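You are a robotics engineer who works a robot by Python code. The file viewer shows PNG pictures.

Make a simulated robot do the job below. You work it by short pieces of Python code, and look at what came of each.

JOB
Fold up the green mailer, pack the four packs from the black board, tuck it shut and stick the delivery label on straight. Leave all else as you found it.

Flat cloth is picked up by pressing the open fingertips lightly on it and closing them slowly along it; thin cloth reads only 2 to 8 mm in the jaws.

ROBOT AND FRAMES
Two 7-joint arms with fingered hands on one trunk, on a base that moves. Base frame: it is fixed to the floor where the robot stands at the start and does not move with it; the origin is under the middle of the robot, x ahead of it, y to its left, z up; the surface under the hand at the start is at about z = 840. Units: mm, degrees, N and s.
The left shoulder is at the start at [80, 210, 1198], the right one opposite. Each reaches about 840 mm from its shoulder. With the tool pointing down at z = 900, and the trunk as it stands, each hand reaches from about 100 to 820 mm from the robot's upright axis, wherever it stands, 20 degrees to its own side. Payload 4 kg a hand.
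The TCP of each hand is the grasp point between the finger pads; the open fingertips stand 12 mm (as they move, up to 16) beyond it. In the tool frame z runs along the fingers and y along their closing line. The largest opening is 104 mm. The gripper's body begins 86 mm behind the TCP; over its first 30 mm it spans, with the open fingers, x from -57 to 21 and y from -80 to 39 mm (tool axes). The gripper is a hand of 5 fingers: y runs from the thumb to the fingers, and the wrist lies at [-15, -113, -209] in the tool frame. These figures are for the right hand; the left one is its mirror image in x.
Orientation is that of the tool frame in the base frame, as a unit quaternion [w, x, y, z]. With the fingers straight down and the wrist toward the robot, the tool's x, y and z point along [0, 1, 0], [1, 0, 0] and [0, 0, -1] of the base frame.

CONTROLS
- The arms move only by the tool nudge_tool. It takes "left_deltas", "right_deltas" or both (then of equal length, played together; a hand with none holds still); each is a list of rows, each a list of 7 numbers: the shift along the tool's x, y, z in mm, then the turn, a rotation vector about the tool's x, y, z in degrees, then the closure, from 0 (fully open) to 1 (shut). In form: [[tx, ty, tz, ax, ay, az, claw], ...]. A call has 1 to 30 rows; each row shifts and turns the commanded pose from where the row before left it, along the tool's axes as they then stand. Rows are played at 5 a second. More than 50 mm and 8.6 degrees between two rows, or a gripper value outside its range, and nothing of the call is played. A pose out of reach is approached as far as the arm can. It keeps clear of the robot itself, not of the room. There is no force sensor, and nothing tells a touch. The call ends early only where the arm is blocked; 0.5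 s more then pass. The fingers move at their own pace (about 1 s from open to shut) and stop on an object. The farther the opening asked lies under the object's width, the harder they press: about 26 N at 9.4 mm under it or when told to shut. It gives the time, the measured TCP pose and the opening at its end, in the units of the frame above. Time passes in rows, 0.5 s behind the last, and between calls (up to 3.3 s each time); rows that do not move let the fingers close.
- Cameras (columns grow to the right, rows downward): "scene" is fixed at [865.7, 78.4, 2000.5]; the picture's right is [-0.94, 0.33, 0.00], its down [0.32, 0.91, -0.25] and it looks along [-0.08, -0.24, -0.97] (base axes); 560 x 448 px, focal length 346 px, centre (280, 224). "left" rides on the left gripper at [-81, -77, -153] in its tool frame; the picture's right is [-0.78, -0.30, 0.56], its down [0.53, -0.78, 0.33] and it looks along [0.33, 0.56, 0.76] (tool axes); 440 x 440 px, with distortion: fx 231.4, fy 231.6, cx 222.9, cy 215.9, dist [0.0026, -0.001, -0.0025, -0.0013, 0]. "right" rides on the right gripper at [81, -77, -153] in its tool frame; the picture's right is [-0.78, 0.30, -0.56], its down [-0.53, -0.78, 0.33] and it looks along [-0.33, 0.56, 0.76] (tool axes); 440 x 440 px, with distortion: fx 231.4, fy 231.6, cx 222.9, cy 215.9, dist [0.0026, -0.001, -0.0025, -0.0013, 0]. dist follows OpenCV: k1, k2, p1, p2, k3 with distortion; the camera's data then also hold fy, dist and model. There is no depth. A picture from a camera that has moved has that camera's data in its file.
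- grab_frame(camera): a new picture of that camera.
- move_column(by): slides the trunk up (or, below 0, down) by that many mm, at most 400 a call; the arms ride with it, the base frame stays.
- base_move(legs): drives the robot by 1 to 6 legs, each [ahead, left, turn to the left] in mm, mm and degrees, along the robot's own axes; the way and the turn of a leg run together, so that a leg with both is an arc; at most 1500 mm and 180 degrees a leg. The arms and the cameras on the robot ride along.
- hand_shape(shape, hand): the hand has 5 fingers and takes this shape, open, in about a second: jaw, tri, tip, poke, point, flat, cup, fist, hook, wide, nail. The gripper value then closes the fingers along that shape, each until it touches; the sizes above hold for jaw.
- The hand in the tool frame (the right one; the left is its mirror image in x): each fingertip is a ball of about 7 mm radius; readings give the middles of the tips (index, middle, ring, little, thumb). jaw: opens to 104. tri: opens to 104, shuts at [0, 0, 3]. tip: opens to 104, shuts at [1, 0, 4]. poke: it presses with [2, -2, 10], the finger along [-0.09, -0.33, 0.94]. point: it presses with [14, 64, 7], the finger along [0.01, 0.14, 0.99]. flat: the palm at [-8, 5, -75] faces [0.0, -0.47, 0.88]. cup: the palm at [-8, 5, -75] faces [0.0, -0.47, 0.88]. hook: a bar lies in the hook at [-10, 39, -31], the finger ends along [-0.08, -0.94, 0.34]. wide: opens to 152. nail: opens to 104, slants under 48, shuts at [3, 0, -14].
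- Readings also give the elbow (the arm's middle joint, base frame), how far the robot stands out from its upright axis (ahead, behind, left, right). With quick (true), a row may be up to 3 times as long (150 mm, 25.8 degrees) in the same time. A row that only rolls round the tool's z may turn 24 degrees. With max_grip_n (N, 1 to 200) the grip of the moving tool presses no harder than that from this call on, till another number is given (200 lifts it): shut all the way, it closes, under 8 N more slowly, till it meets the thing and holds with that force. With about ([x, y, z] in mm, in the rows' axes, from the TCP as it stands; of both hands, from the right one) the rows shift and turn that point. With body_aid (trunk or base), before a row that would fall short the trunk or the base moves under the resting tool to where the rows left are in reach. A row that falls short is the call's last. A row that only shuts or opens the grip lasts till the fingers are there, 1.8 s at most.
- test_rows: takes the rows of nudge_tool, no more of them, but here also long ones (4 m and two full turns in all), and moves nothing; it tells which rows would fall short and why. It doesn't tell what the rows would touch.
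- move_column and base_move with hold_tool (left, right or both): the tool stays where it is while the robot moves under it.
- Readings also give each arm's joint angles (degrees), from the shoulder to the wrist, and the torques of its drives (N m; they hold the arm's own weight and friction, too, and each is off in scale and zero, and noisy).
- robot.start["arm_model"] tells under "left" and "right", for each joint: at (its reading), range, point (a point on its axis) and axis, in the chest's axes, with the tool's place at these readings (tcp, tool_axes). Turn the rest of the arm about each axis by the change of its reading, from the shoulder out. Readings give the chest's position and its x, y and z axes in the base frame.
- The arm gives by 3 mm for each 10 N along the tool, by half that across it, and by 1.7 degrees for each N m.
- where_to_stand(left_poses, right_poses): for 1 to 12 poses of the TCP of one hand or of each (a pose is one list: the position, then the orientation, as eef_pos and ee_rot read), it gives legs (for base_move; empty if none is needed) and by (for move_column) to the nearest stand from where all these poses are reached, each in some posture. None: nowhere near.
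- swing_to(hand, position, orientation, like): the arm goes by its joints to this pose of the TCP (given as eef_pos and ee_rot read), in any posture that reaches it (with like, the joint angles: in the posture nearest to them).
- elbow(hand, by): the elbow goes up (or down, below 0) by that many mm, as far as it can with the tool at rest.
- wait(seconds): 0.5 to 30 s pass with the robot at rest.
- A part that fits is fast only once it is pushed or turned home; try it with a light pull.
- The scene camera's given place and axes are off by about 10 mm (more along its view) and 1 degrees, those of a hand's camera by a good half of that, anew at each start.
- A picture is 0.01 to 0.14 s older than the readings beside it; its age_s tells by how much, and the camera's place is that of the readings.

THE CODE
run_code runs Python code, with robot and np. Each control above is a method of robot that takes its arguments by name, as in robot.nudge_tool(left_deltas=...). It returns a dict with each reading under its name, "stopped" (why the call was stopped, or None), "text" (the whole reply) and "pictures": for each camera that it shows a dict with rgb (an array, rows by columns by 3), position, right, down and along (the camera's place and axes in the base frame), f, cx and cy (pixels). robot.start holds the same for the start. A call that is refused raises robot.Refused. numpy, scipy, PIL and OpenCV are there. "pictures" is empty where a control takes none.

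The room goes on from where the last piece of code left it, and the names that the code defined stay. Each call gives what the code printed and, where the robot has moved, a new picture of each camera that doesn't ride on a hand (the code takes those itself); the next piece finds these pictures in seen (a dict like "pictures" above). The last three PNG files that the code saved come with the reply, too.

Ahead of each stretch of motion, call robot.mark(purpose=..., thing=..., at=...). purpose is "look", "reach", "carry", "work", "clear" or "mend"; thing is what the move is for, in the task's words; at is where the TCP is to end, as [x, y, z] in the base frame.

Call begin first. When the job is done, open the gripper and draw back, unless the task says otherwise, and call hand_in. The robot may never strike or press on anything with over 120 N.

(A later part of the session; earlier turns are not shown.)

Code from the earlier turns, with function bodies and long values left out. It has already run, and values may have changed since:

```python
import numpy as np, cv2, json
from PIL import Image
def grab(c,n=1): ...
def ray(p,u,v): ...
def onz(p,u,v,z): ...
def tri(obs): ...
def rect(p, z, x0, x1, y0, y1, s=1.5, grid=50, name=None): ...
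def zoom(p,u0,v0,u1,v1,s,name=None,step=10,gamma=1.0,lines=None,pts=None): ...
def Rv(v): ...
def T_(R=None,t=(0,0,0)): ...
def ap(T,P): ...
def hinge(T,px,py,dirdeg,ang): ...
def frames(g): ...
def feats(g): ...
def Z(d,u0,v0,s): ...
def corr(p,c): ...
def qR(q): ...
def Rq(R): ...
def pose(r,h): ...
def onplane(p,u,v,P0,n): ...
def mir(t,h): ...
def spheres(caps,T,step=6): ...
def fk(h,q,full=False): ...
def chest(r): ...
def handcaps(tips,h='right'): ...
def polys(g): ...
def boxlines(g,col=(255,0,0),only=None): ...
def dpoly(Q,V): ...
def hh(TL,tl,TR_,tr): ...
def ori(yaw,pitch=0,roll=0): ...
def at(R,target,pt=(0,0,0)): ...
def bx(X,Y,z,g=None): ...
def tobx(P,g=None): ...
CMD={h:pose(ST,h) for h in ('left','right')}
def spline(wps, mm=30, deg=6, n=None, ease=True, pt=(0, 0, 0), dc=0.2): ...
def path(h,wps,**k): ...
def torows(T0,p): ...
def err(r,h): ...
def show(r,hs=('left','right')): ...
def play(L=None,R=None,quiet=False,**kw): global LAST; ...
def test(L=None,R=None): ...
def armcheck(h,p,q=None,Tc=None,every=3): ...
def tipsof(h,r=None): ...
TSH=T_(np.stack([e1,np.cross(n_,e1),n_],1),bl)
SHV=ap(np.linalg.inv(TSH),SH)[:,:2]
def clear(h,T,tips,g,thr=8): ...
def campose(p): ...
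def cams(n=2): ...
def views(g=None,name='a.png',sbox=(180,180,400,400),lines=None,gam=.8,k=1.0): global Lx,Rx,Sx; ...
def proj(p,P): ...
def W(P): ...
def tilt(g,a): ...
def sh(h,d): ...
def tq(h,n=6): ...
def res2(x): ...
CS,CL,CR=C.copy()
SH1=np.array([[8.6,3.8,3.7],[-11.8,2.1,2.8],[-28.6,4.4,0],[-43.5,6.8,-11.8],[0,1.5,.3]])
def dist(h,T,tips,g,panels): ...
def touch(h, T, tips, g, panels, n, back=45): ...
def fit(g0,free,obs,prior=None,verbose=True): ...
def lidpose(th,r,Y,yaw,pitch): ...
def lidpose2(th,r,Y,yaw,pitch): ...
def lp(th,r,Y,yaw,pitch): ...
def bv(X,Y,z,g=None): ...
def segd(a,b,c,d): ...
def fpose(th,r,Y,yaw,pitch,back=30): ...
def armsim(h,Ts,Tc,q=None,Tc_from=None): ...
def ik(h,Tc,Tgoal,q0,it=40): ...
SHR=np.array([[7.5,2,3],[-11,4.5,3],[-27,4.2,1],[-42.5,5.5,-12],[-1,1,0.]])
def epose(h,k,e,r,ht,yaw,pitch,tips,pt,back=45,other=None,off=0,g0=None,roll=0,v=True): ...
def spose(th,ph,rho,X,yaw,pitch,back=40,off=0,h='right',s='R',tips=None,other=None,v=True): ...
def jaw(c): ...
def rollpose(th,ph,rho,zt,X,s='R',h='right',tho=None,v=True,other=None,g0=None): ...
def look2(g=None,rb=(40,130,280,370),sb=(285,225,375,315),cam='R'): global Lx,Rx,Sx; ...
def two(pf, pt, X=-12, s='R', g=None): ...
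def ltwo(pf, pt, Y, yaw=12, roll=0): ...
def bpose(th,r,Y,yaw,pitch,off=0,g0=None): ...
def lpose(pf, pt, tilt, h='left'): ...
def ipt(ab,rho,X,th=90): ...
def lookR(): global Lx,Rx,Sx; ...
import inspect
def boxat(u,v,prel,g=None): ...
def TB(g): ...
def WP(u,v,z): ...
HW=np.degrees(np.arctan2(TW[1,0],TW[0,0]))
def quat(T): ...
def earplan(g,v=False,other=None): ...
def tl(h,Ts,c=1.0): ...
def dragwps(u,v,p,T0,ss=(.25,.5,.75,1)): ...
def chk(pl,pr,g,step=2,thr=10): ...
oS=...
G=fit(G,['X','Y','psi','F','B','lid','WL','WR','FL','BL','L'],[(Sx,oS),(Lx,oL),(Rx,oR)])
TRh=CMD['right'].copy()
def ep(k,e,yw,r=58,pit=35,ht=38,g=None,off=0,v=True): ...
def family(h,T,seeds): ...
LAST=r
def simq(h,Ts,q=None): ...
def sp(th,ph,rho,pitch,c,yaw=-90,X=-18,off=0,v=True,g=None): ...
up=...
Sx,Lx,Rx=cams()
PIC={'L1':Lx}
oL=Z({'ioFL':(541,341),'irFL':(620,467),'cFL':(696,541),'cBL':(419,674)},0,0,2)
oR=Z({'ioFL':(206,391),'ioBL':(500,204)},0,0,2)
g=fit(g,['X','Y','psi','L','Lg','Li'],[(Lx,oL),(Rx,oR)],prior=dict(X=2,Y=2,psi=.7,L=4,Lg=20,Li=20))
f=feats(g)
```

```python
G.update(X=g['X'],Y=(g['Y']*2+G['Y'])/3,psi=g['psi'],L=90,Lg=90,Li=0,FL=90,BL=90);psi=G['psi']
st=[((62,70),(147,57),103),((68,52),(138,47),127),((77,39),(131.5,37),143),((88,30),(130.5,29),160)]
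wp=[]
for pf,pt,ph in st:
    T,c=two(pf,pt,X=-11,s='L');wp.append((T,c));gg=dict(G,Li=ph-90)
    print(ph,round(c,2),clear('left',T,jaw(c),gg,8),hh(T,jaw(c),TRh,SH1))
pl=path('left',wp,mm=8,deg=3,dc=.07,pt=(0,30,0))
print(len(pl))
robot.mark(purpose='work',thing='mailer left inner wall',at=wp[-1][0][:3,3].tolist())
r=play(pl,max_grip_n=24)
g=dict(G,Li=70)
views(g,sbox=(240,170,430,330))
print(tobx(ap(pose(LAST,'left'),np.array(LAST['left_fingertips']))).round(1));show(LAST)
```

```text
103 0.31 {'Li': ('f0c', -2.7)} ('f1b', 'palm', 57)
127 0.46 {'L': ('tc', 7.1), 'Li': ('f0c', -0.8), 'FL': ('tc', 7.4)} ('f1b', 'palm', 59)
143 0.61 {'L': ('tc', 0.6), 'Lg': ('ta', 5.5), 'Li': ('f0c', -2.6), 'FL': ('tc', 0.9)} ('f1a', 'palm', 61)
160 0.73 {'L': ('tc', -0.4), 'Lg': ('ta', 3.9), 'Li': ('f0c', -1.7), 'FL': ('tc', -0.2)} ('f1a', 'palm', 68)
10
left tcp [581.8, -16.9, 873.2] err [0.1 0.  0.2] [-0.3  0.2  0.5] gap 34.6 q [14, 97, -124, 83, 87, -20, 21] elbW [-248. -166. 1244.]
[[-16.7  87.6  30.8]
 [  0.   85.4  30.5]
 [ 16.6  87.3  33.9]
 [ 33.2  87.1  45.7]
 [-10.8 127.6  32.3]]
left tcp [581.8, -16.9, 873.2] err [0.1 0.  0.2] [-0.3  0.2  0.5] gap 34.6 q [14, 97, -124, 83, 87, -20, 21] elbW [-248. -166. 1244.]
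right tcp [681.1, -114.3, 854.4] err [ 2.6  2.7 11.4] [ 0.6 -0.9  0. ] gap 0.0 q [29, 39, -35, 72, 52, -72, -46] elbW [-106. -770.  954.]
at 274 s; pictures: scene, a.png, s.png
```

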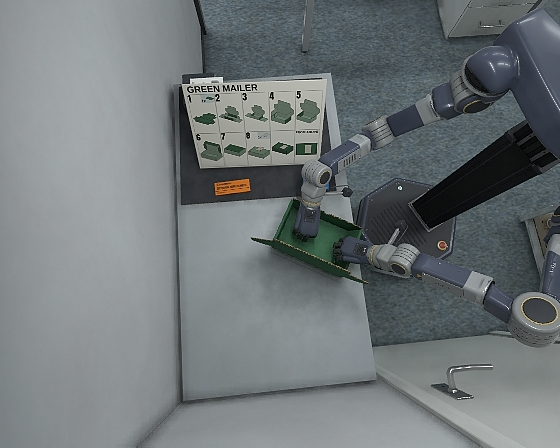

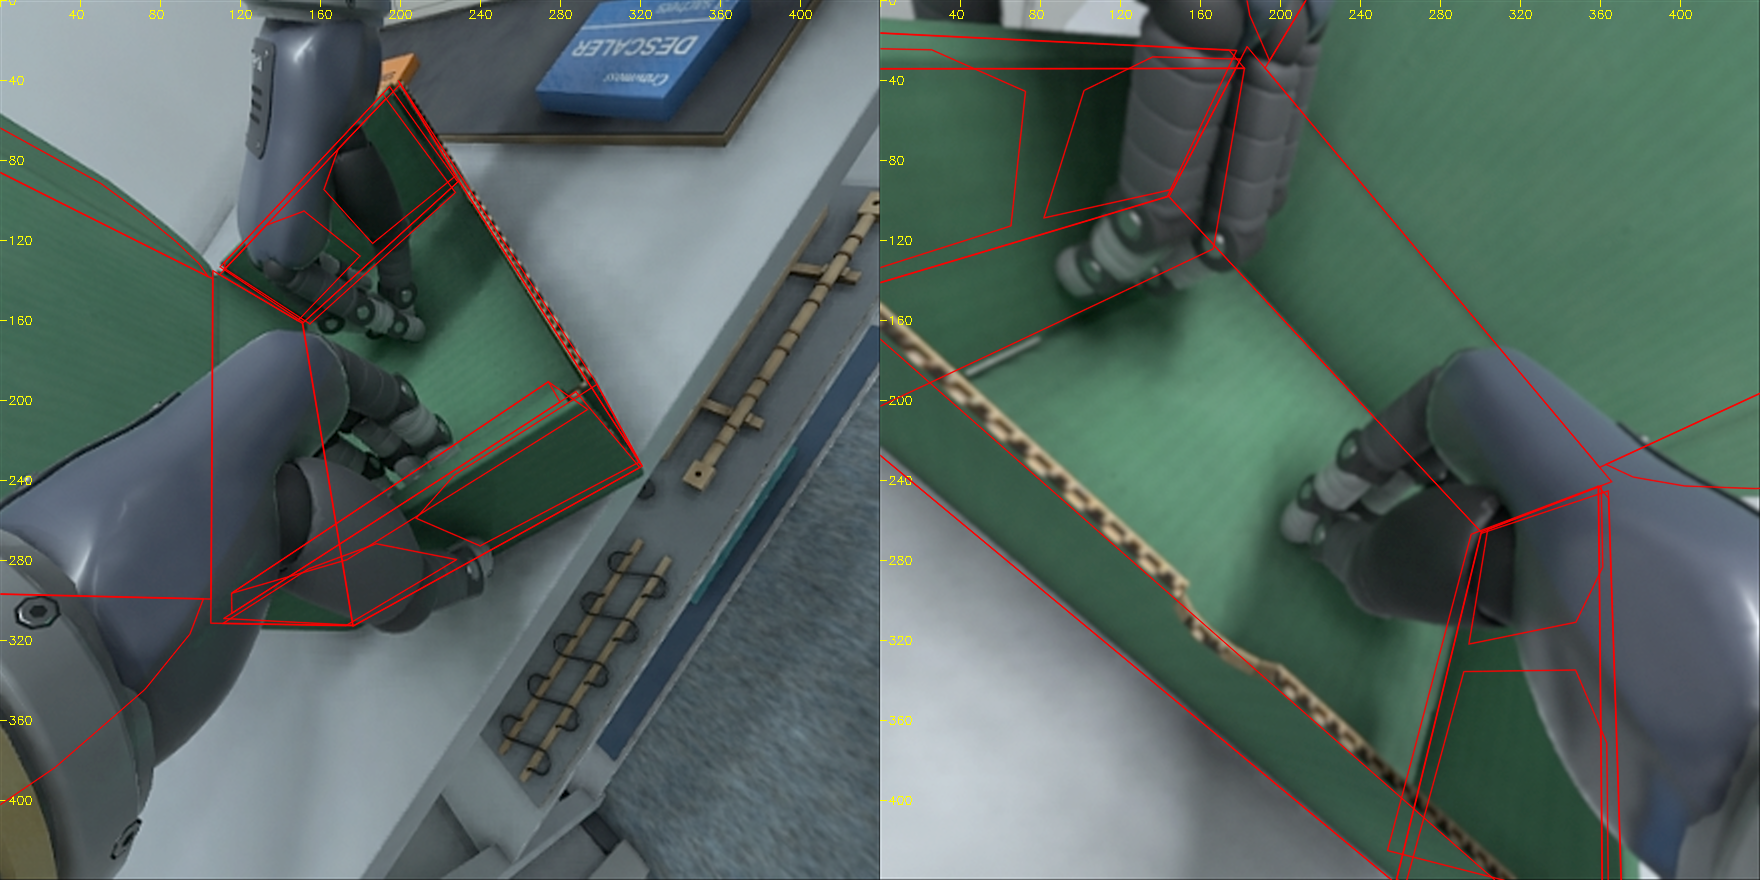

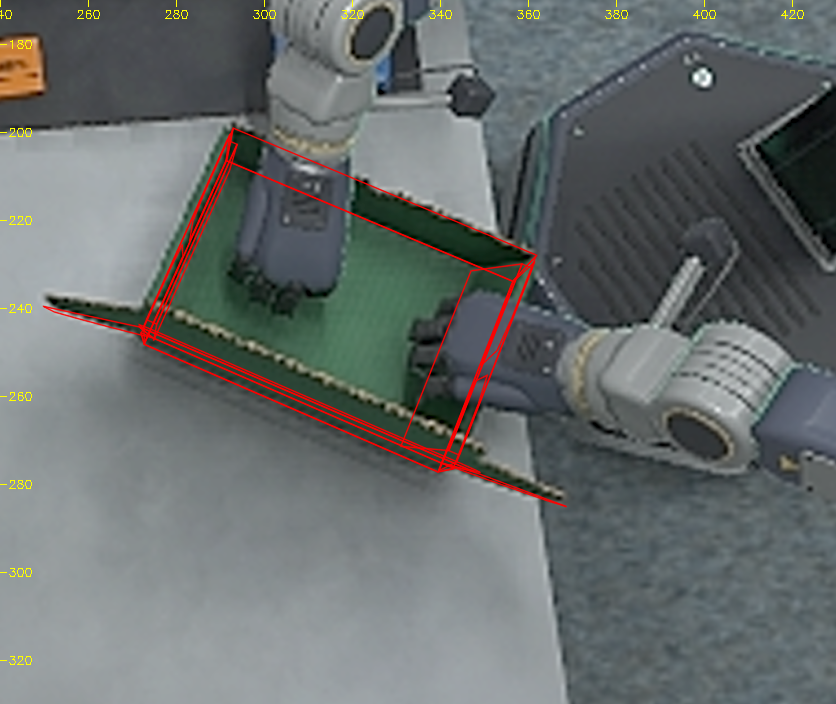

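```python
print(tobx(CMD['left'][:3,3]))
R0=ori(psi-90,0)
wp=[(at(R0,bx(-11,112.5,32)),0.81),(at(R0,bx(-11,116,32)),0.89),(at(R0,bx(-11,117.5,32)),1.0)]
pl=path('left',wp,n=6,ease=False);pl+=[pl[-1]]*3
robot.mark(purpose='work',thing='mailer left inner wall: tabs into slots',at=wp[-1][0][:3,3].tolist())
r=play(pl,max_grip_n=24)
g=dict(G,Li=92)
views(None,sbox=(240,170,430,330))
print(tobx(ap(pose(LAST,'left'),np.array(LAST['left_fingertips']))).round(1));show(LAST)
```

```text
[-11.         109.33233015  32.99903154]
left tcp [575.2, -9.8, 871.0] err [-0.5  1.5 -1. ] [-0.1  0.2  0.3] gap 11.2 q [15, 98, -125, 84, 89, -21, 20] elbW [-249. -169. 1251.]
[[-16.5 108.6  27.7]
 [  0.9 107.4  28. ]
 [ 17.6 106.   32.1]
 [ 32.8 107.5  42.9]
 [-11.3 126.4  30.2]]
left tcp [575.2, -9.8, 871.0] err [-0.5  1.5 -1. ] [-0.1  0.2  0.3] gap 11.2 q [15, 98, -125, 84, 89, -21, 20] elbW [-249. -169. 1251.]
right tcp [681.1, -114.0, 854.5] err [ 2.6  3.  11.5] [ 0.8 -0.8 -0.1] gap 0.0 q [29, 39, -35, 72, 52, -72, -45] elbW [-101. -771.  954.]
at 278 s; pictures: scene, a.png, s.png
```

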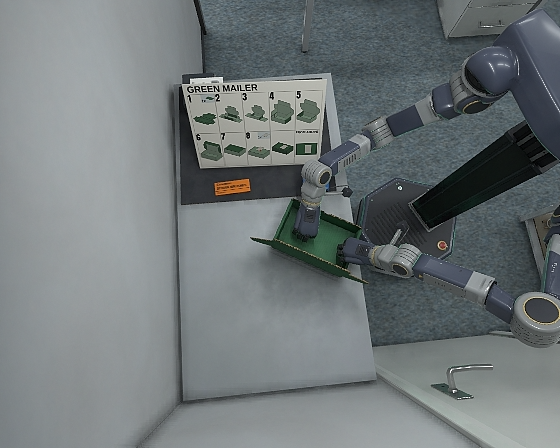

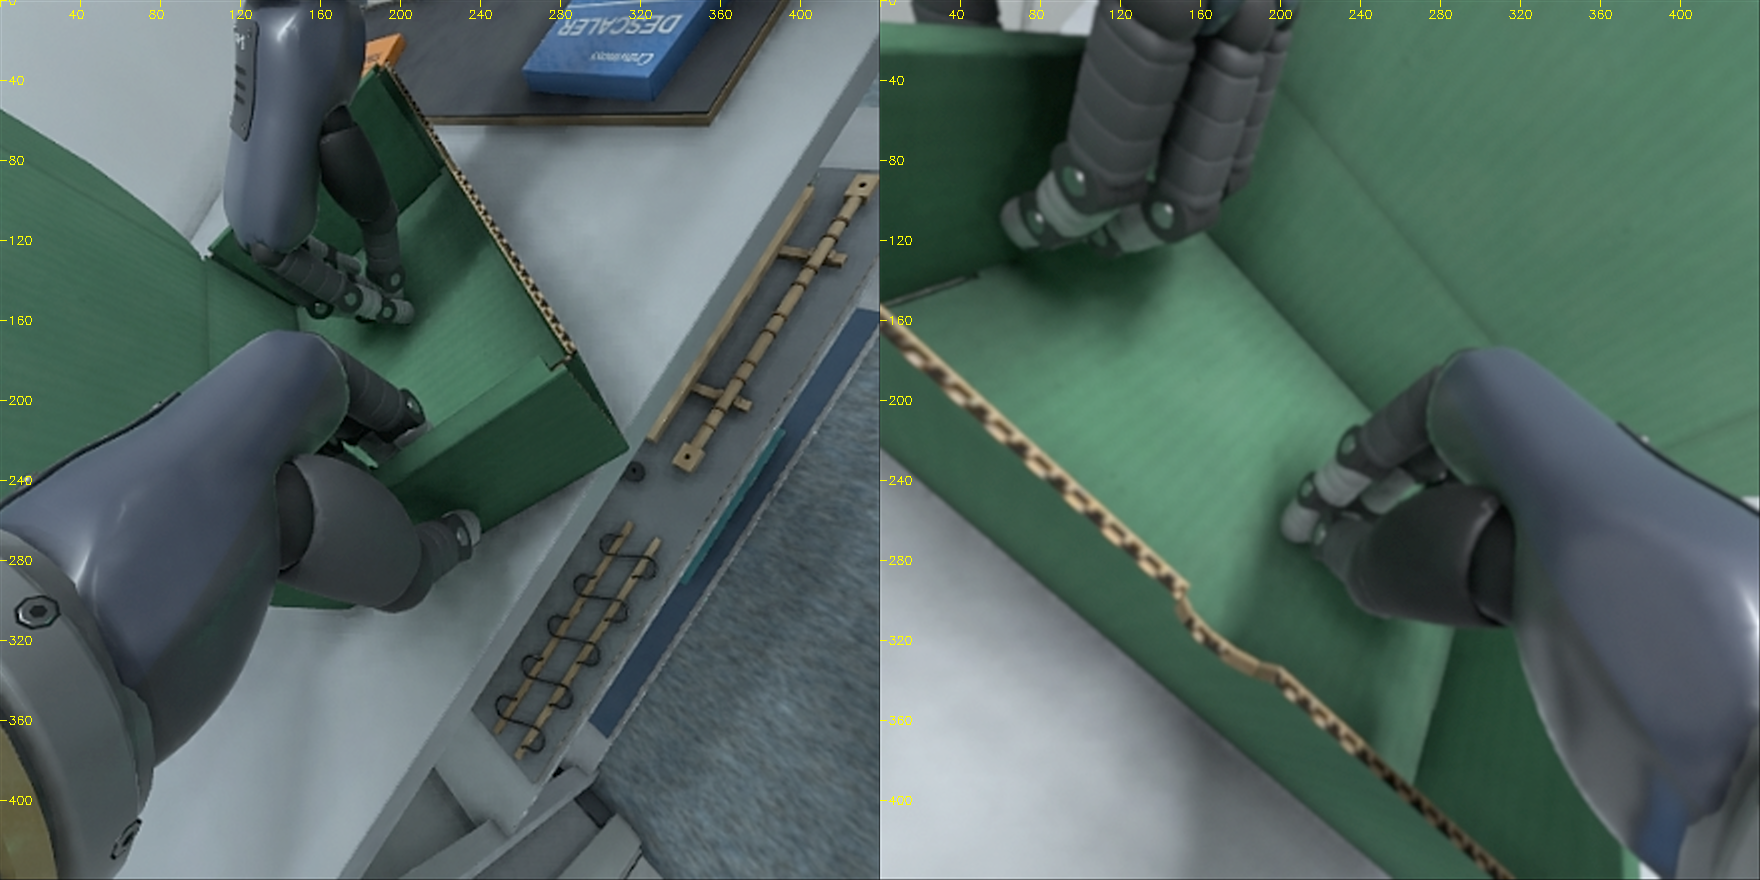

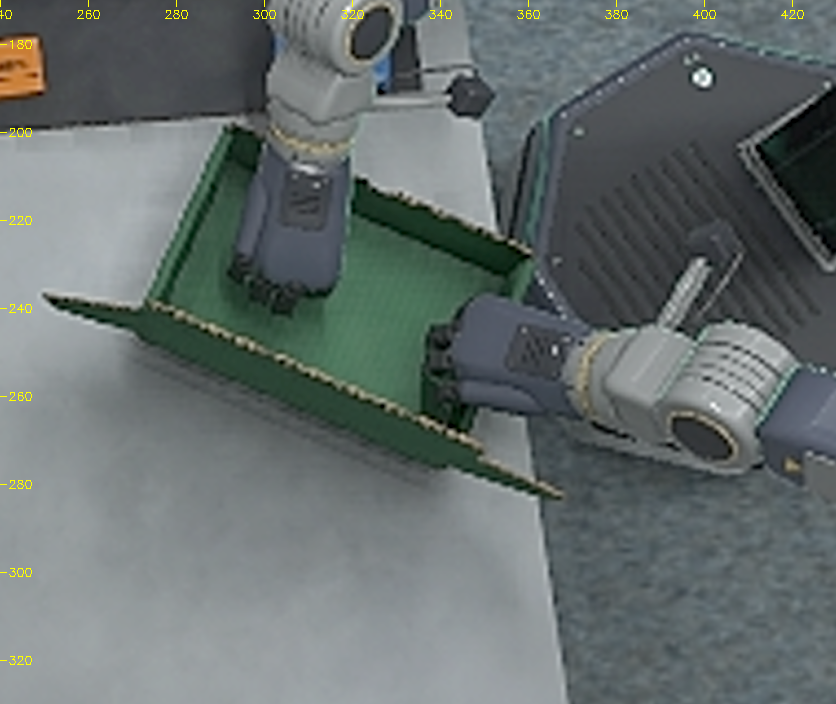

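```python
Rz=corr(grab('right',4),CR)
zoom(Rz,0,100,120,170,10,'a.png',gamma=.7)
zoom(PIC['L1'],360,10,440,110,9,'s.png',gamma=.7)
```

```text
at 278 s; pictures: a.png, s.png
```

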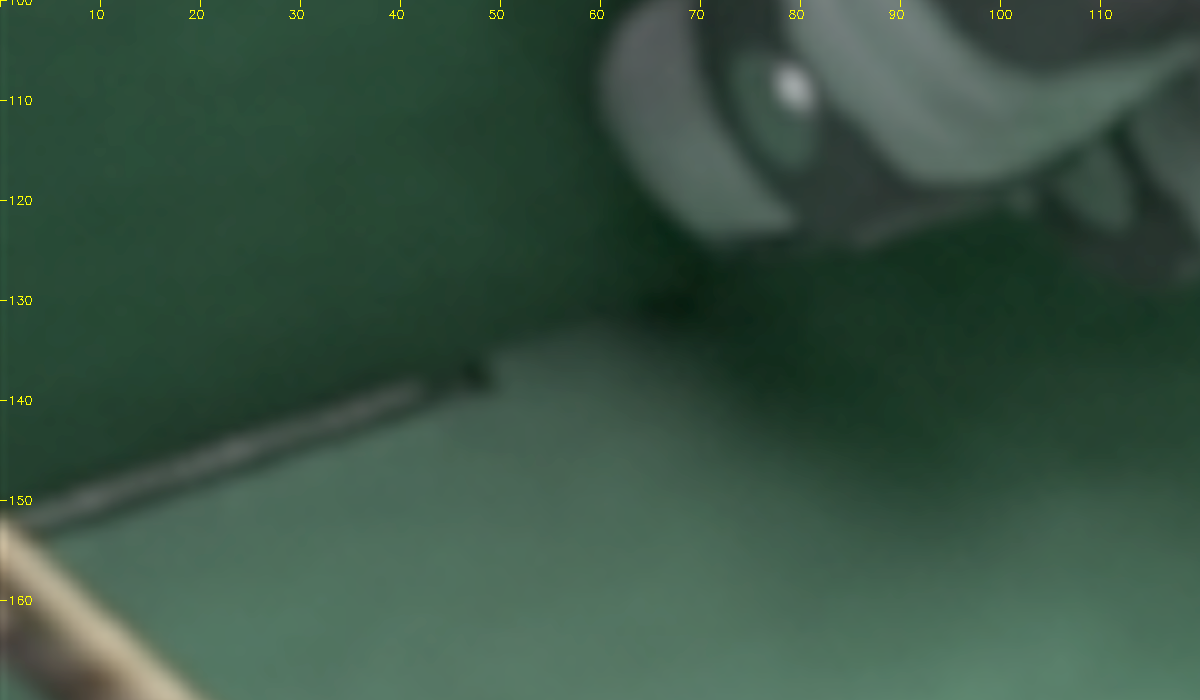

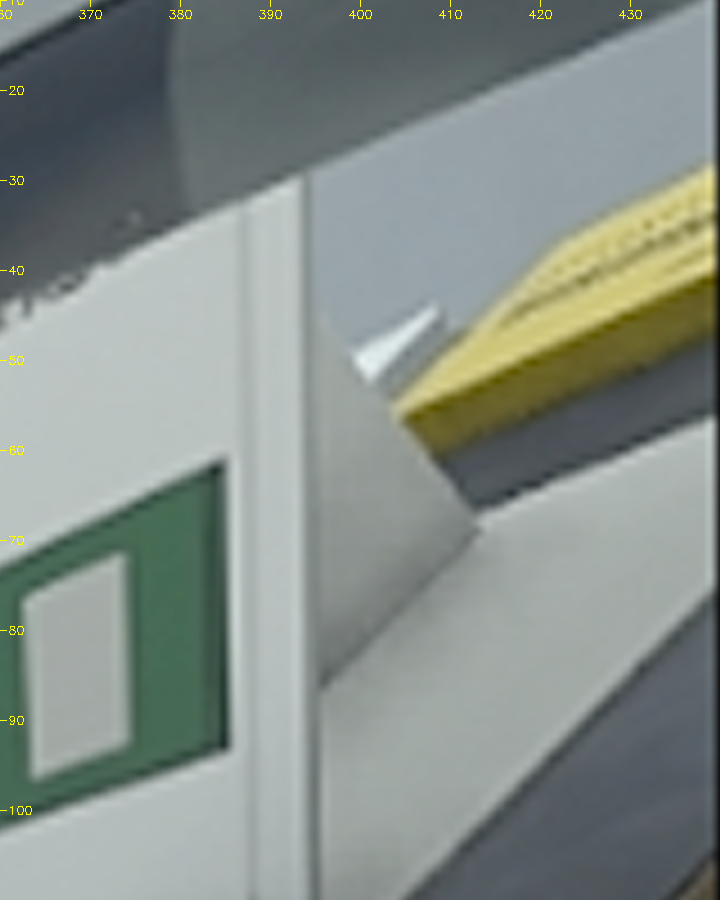

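```python
p=PIC['L1']
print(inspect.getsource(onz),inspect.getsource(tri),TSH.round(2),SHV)
for nm,uv,z in [('top near-left',(403.5,55),868),('top far-left',(422,37),868),('top near edge',(439,40),868),('bot near',(409,61),848),('bot near2',(439,48.5),848),('foot back',(413,68),849),('foot back2',(439,56.5),849),('foot side',(439,76),849),('foot side2',(405,110),849),('white',(408,44),880)]:
    print(nm,W(onz(p,uv,z)).round())
print(W(p['position']))
oL=Z({'cFL':(628,446),'ftR':(386,65),'ftL':(574,352)},0,0,2)
oS=Z({'w1L':(565,495),'w1R':(44,296),'ftR':(233,125)},240,170,4.4)
g=fit(dict(G,Li=92),['X','Y','psi','F','B'],[(Lx,oL),(Sx,oS)],prior=dict(X=2,Y=2,psi=1,F=2,B=3))
```

```text
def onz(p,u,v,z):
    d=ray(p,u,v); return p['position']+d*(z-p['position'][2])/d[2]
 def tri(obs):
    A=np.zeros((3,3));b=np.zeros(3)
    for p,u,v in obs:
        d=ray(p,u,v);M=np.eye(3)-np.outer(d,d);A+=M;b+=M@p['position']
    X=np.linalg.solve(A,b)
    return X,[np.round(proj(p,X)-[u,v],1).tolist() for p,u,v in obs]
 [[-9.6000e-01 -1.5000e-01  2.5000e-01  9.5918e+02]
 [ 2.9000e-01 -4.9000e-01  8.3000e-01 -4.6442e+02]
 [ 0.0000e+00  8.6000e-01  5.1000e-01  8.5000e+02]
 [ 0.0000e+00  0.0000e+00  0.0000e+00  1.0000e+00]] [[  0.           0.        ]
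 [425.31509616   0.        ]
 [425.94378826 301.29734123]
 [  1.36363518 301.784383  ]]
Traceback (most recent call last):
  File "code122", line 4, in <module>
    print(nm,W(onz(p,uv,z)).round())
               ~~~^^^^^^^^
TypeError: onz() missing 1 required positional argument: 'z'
at 278 s; pictures: none, as the robot has not moved
```

```python
for nm,uv,z in [('top near-left',(403.5,55),868),('top far-left',(422,37),868),('top near edge',(439,40),868),('bot near',(409,61),848),('bot near2',(439,48.5),848),('foot back',(413,68),849),('foot back2',(439,56.5),849),('foot side',(439,76),849),('foot side2',(405,110),849),('white',(408,44),880)]:
    print(nm,W(onz(p,*uv,z)).round())
print(W(p['position']))
print(W(ap(TSH,np.c_[SHV,np.zeros(4)])).round())
oL=Z({'cFL':(628,446),'ftR':(386,65),'ftL':(574,352)},0,0,2)
oS=Z({'w1L':(565,495),'w1R':(44,296),'ftR':(233,125)},240,170,4.4)
g=fit(dict(G,Li=92),['X','Y','psi','F','B'],[(Lx,oL),(Sx,oS)],prior=dict(X=2,Y=2,psi=1,F=2,B=3))
zoom(Sx,165,55,355,215,5.5,'s.png',gamma=.7)
```

```text
top near-left [ 209. -959.  868.]
top far-left [  206. -1022.   868.]
top near edge [ 138. -946.  868.]
bot near [ 210. -969.  848.]
bot near2 [ 152. -963.  848.]
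foot back [ 172. -914.  849.]
foot back2 [ 129. -917.  849.]
foot side [  86. -830.  849.]
foot side2 [  90. -745.  849.]
white [ 206. -976.  880.]
[-186.4 -373.1 1033.8]
[[ 513. -748.  850.]
 [  88. -728.  850.]
 [  80. -881. 1110.]
 [ 504. -901. 1110.]]
X=668.9(0.7) Y=-84.5(0.8) psi=46.7(0.2) F=86.4(0.8) B=88.1(0.4) rms 1.17 {}
at 278 s; pictures: s.png
```

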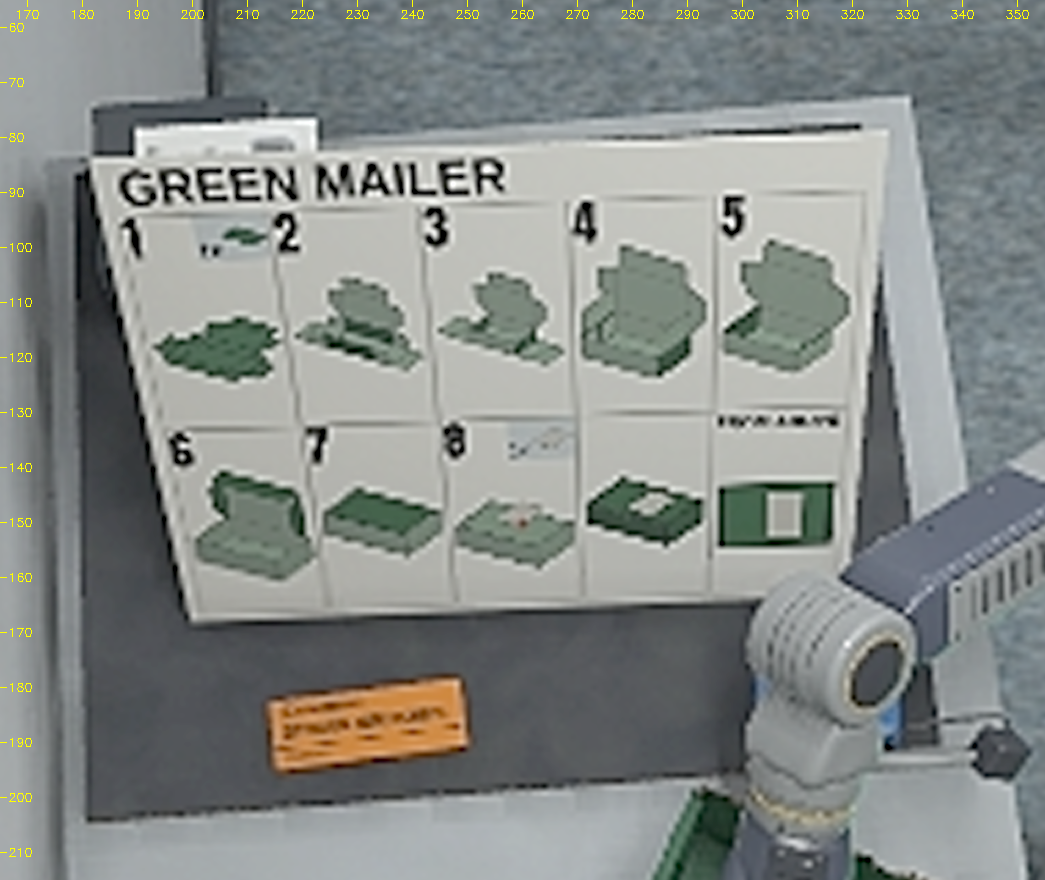

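```python
G=g;psi=G['psi']
ln=[]
for u in range(-1200,601,200): ln.append((np.array([WP(u,v,0) for v in (-2200,0)]),(255,0,0) if u else (255,255,0)))
for v in range(-2200,1,200): ln.append((np.array([WP(u,v,0) for u in (-1200,600)]),(255,0,0) if v%1000 else (255,255,0)))
zoom(Sx,180,0,560,340,3.2,'s.png',step=20,gamma=.75,lines=ln)
for nm,uv in [('leg foot',(305,51)),('cab corner',(447,38)),('cab corner2',(500,33)),('thing',(526,222)),('thing2',(548,302)),('base',(407,228))]:
    print(nm,W(onz(Sx,*uv,0)).round(),W(onz(Sx,*uv,200)).round())
print(robot.start['text'][-1200:])
```

```text
leg foot [  -60. -1905.     0.] [  -25. -1738.   200.]
cab corner [-1045. -1926.     0.] [ -911. -1757.   200.]
cab corner2 [-1421. -1935.    -0.] [-1249. -1765.   200.]
thing [-1246.  -599.     0.] [-1092.  -563.   200.]
thing2 [-1248.  -130.     0.] [-1094.  -141.   200.]
base [-527. -629.    0.] [-445. -590.  200.]
clock: 0.0
left_eef_pos: [407.9, 282.4, 980.4]
left_ee_rot: [-0.001, 0.707, 0.707, -0.001]
left_finger_gap: 103.7
left_shape: jaw
left_fingertips: [[-5.9, 58.0, 4.1], [11.6, 59.4, 4.3], [27.9, 60.0, 0.2], [42.1, 57.3, -19.6], [0.3, -59.3, 2.0]]
left_joint angles: [30.5, 24.4, -8.8, 127.7, 18.1, -115.2, -8.2]
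left_joint torques: [-0.71, 7.22, 0.94, 2.37, 0.03, 0.59, 0.0]
left_elbow: [169.7, 265.1, 917.6]
right_eef_pos: [524.0, -184.7, 990.8]
right_ee_rot: [-0.001, 0.707, 0.707, -0.001]
right_finger_gap: 103.7
right_shape: jaw
right_fingertips: [[5.6, 58.0, 2.3], [-11.4, 59.3, 3.7], [-28.7, 59.0, 0.9], [-42.7, 57.3, -18.9], [-0.4, -58.7, 1.7]]
right_joint angles: [3.7, 37.7, -6.6, 106.1, 2.4, -106.4, 4.3]
right_joint torques: [0.13, 10.38, 0.09, 3.85, -0.11, 0.84, -0.13]
right_elbow: [248.1, -222.7, 947.7]
trunk travel left (down, up): [-573.0, 267.0]
robot x, y, heading: [-4.3, 7.6, 0.3]
stands out: [601.0, 270.0, 346.0, 278.0]
chest position: [3.3, 0.0, 1198.2]
chest axes: [[1.0, 0.0, -0.0023], [0.0, 1.0, -0.0003], [0.0023, 0.0003, 1.0]]
at 278 s; pictures: s.png
```

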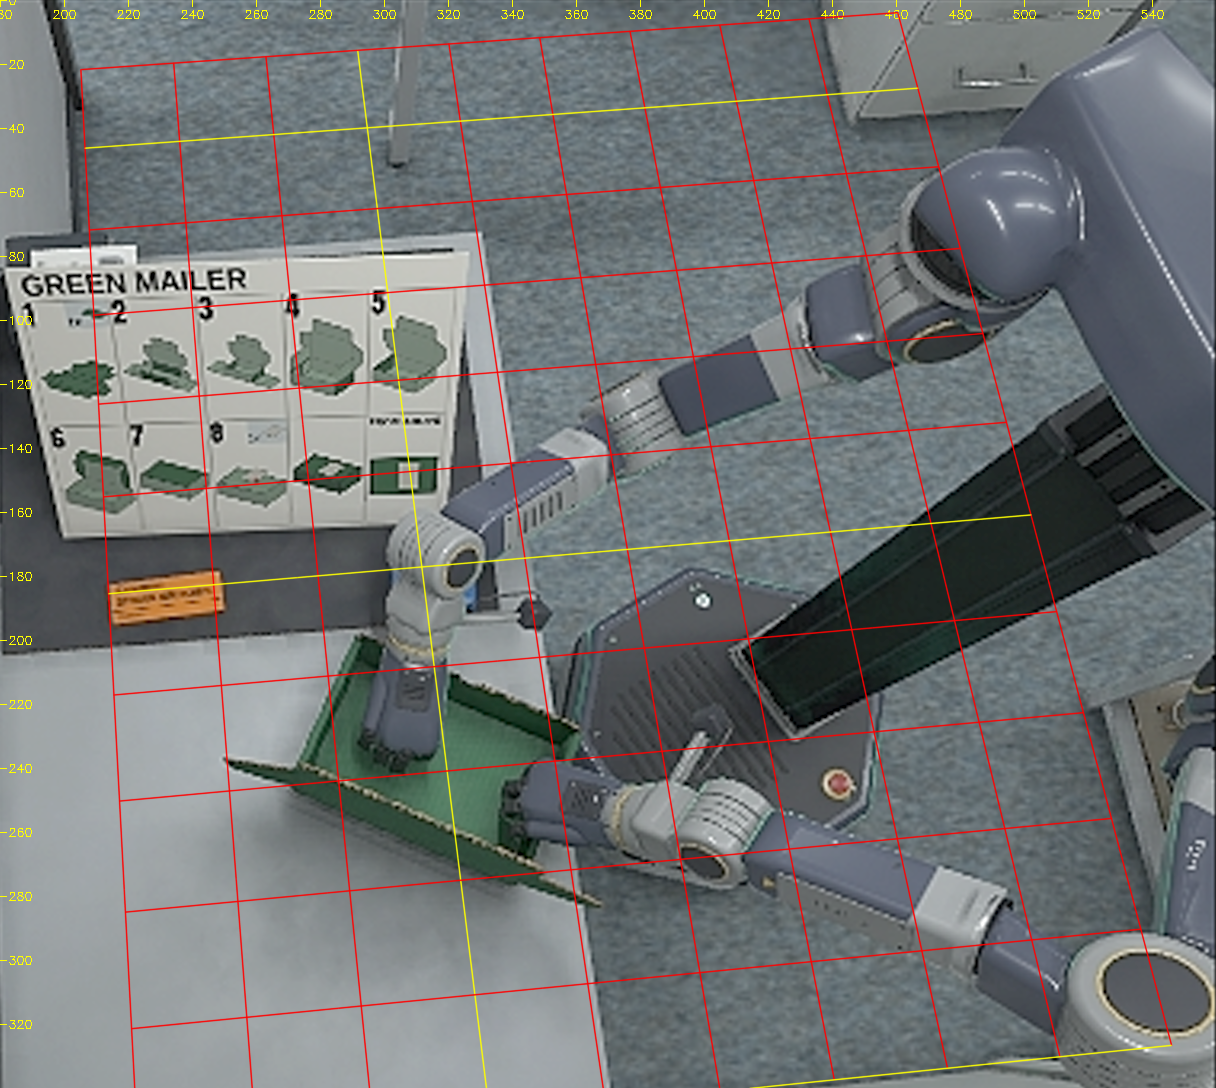

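```python
G.update(L=90,Lg=90,Li=92,FL=90,BL=90)
Tc=chest(LAST)
def RB(r=None):
    x,y,h=(r or LAST)['robot x, y, heading'];return T_(Rv([0,0,h]),(x,y,0))
def relp(a,l,z,yaw,pitch,r=None): return RB(r)@at(ori(yaw,pitch),[a,l,z])
TRt=relp(480,-180,990,0,14);TLt=relp(480,180,990,0,14)
wr=[sh('right',[0,0,60]),at(ori(psi+5,8),bx(-35,-25,115)),TRt]
pr=path('right',wr,mm=28,deg=6)
T0=CMD['left'].copy();M0=np.linalg.inv(TB(G))@T0
u0,v0=W(bx(0,0,0))[:2];p0=psi-HW
gs=[boxat(u0+(168-u0)*s,v0+(-452-v0)*s,p0+(13-p0)*s) for s in (.33,.66,1)]
Lt=[T_(None,[0,0,1])@TB(g_)@M0 for g_ in gs]
pl=[(T0,1.0)]*7+path('left',Lt,mm=20,deg=5)
print(len(pl),len(pr))
for i in range(0,len(pl),2):
    a=pl[i];b=pr[min(i,len(pr)-1)];Tb=a[0]@np.linalg.inv(M0);gg=dict(G,X=Tb[0,3],Y=Tb[1,3],psi=np.degrees(np.arctan2(Tb[1,0],Tb[0,0])))
    print(i,clear('right',b[0],SHR,gg,25),hh(a[0],jaw(.9),b[0],SHR))
simq('left',Lt);simq('right',wr)
test(pl,pr)
```

```text
19 13
0 {'base': ('f0c', 3.2), 'F': ('ta', 24.3), 'table': ('f0c', 5.2)} ('f1a', 'f0a', 82)
2 {} ('f1a', 'f0b', 85)
4 {} ('palm', 'f0b', 90)
6 {} ('palm', 'f0c', 91)
8 {} ('palm', 'f0c', 97)
10 {} ('palm', 'f0b', 114)
12 {} ('palm', 'f0b', 135)
14 {} ('palm', 'f0b', 146)
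16 {} ('palm', 'f0b', 157)
18 {} ('palm', 'f0b', 164)
     [17, 88, -113, 68, 119, -35, -35] 0 [-259. -154. 1195.]
     [10, 83, -105, 45, 130, -55, -67] 0 [-234. -183. 1164.]
     [-9, 79, -100, 5, 137, -78, -96] 10 [-186. -270. 1146.]
     [29, 44, -34, 76, 53, -79, -40] 0 [ -84. -770.  970.]
     [31, 43, -33, 89, 47, -83, -24] 0 [ -89. -777.  966.]
     [30, 24, -39, 125, 5, -94, 16] 0 [-170. -771.  918.]
TEST left hand would fall short: row 19 (row 19: joint 4 at its end (1 is at the shoulder); short by 7.0 mm and 2.0 degrees; the last pose is in reach with the trunk moved by -100.0 mm; with body_aid the robot looks for a place from which the rows are in reach)
left fingertips at the last pose, as now bent (base frame): [[681.0, 16.0, 870.0], [697.0, 14.0, 871.0], [715.0, 14.0, 874.0], [729.0, 14.0, 885.0], [686.0, 34.0, 872.0]]
right fingertips at the last pose, as now bent (base frame): [[575.0, -151.0, 988.0], [580.0, -170.0, 988.0], [582.0, -185.0, 991.0], [585.0, -200.0, 1003.0], [579.0, -160.0, 991.0]]
at 278 s; pictures: scene
```

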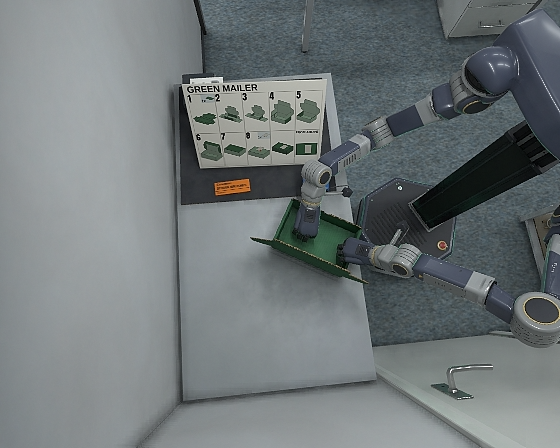

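```python
gs=[boxat(u0+(152-u0)*s,v0+(-448-v0)*s,p0+(19-p0)*s) for s in (.33,.66,1)]
Lt=[T_(None,[0,0,0.5])@TB(g_)@M0 for g_ in gs]
Td=T_(None,[0,0,-8])@T0
pl=[(T_(None,[0,0,-4])@T0,1.0),(Td,1.0),(Td,1.0),(Td,1.0),(T_(None,[0,0,-3])@T0,1.0),(T0,1.0),(T0,1.0)]+path('left',Lt,mm=20,deg=5)
pr=[(CMD['right'],1.0)]+path('right',wr,mm=28,deg=6)
simq('left',Lt)
r=robot.test_rows(left_deltas=torows(CMD['left'],pl));print(r['text'][:100])
if 'every row' in r['text']:
    robot.mark(purpose='carry',thing='mailer',at=Lt[-1][:3,3].tolist())
    r=play(pl,pr)
    G=dict(G,X=gs[-1]['X'],Y=gs[-1]['Y'],psi=gs[-1]['psi']);psi=G['psi']
    views(G,sbox=(230,160,400,320))
```

```text
[18, 89, -114, 72, 116, -33, -30] 0 [-262. -150. 1202.]
     [14, 84, -107, 54, 128, -49, -59] 0 [-249. -165. 1171.]
     [2, 81, -102, 27, 135, -69, -84] 0 [-212. -216. 1154.]
every row is in reach
left fingertips at the last pose, as now bent (base frame): [[656.0, 22.0, 870
left tcp [661.3, 33.8, 872.2] err [-0.2  2.7 -0.3] [-0.   0.3  0.4] gap 8.7 q [4, 78, -91, 30, 122, -70, -81] elbW [-218. -206. 1140.]
right tcp [574.1, -157.8, 990.3] err [-0.1  0.9  0.3] [ 0.1  0.3 -0. ] gap 0.0 q [30, 24, -38, 126, 5, -94, 16] elbW [-170. -771.  916.]
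at 286 s; pictures: scene, a.png, s.png
```

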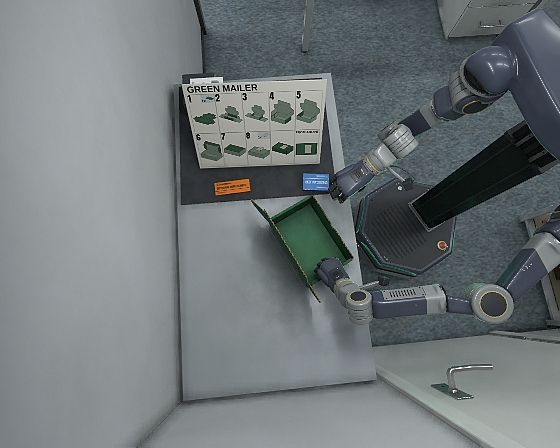

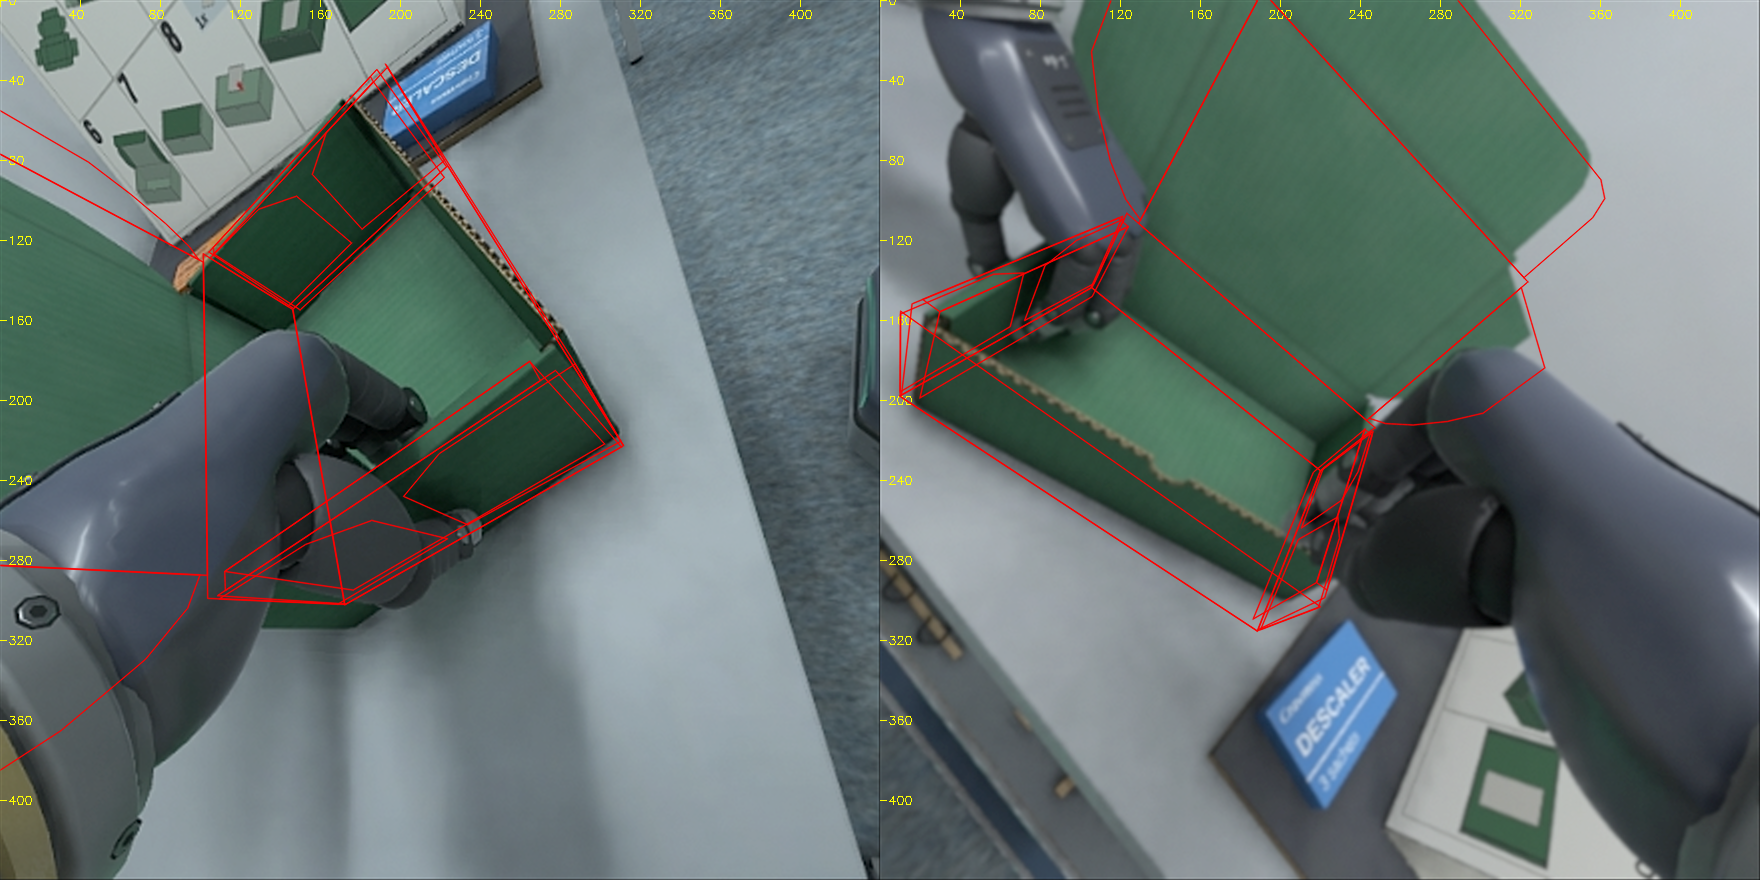

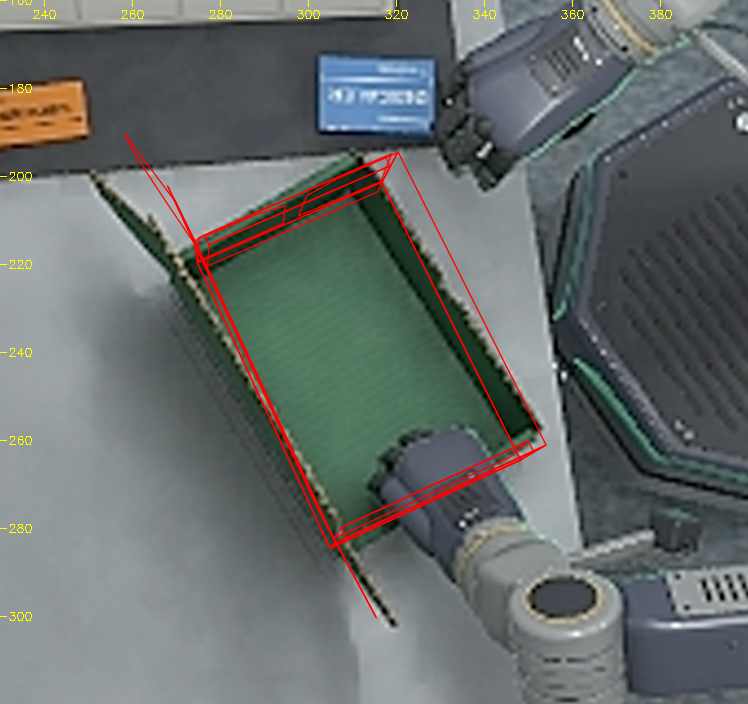

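```python
PIC['R1']=Rx
oL=Z({'cFL':(619,432),'ftL':(560,328),'ftR':(353,98),'cBL':(352,628)},0,0,2)
oR=Z({'cFR':(1284-880,598),'cFL':(915-880,402),'ftL':(925-880,322),'w1R':(1529-880,335),'lfR':(1513-880,258),'nL':(1152-880,458),'nR':(1190-880,480)},0,0,2)
oS=Z({'w1L':(397,628),'w1R':(90,173),'ftR':(361,154),'ftL':(543,430)},230,160,4.4)
g=fit(dict(G,rx=0,ry=0),['X','Y','Z','psi','rx','ry','F','B','lid','WL','WR'],[(Lx,oL),(Rx,oR),(Sx,oS)],prior=dict(F=2,B=3,lid=4,WL=3,WR=3))
print(W(bx(0,0,0,g)),g['psi']-HW)
ln=boxlines(g)
a=zoom(Lx,0,0,440,440,2,step=40,gamma=.8,lines=ln);b=zoom(Rx,0,0,440,440,2,step=40,gamma=.8,lines=ln)
Image.fromarray(np.hstack([a,b])).save('a.png')
print(tobx(ap(pose(LAST,'left'),np.array(LAST['left_fingertips'])),g).round(1))
```

```text
X=695.6(0.7) Y=-81.9(0.5) Z=842.9(0.6) psi=12.1(0.2) rx=0.7(0.2) ry=0.5(0.4) F=85.2(0.8) B=88.3(2.0) lid=-2.4(3.1) WL=0.7(2.1) WR=-10.4(1.8) rms 1.25 {}
[ 164.1 -441.2  840. ] 26.194930546499336
[[-17.8 110.8  28.2]
 [  0.2 109.7  30.3]
 [ 16.7 108.4  32.6]
 [ 32.5 105.   43.6]
 [ -9.1 128.8  29.7]]
at 286 s; pictures: a.png
```

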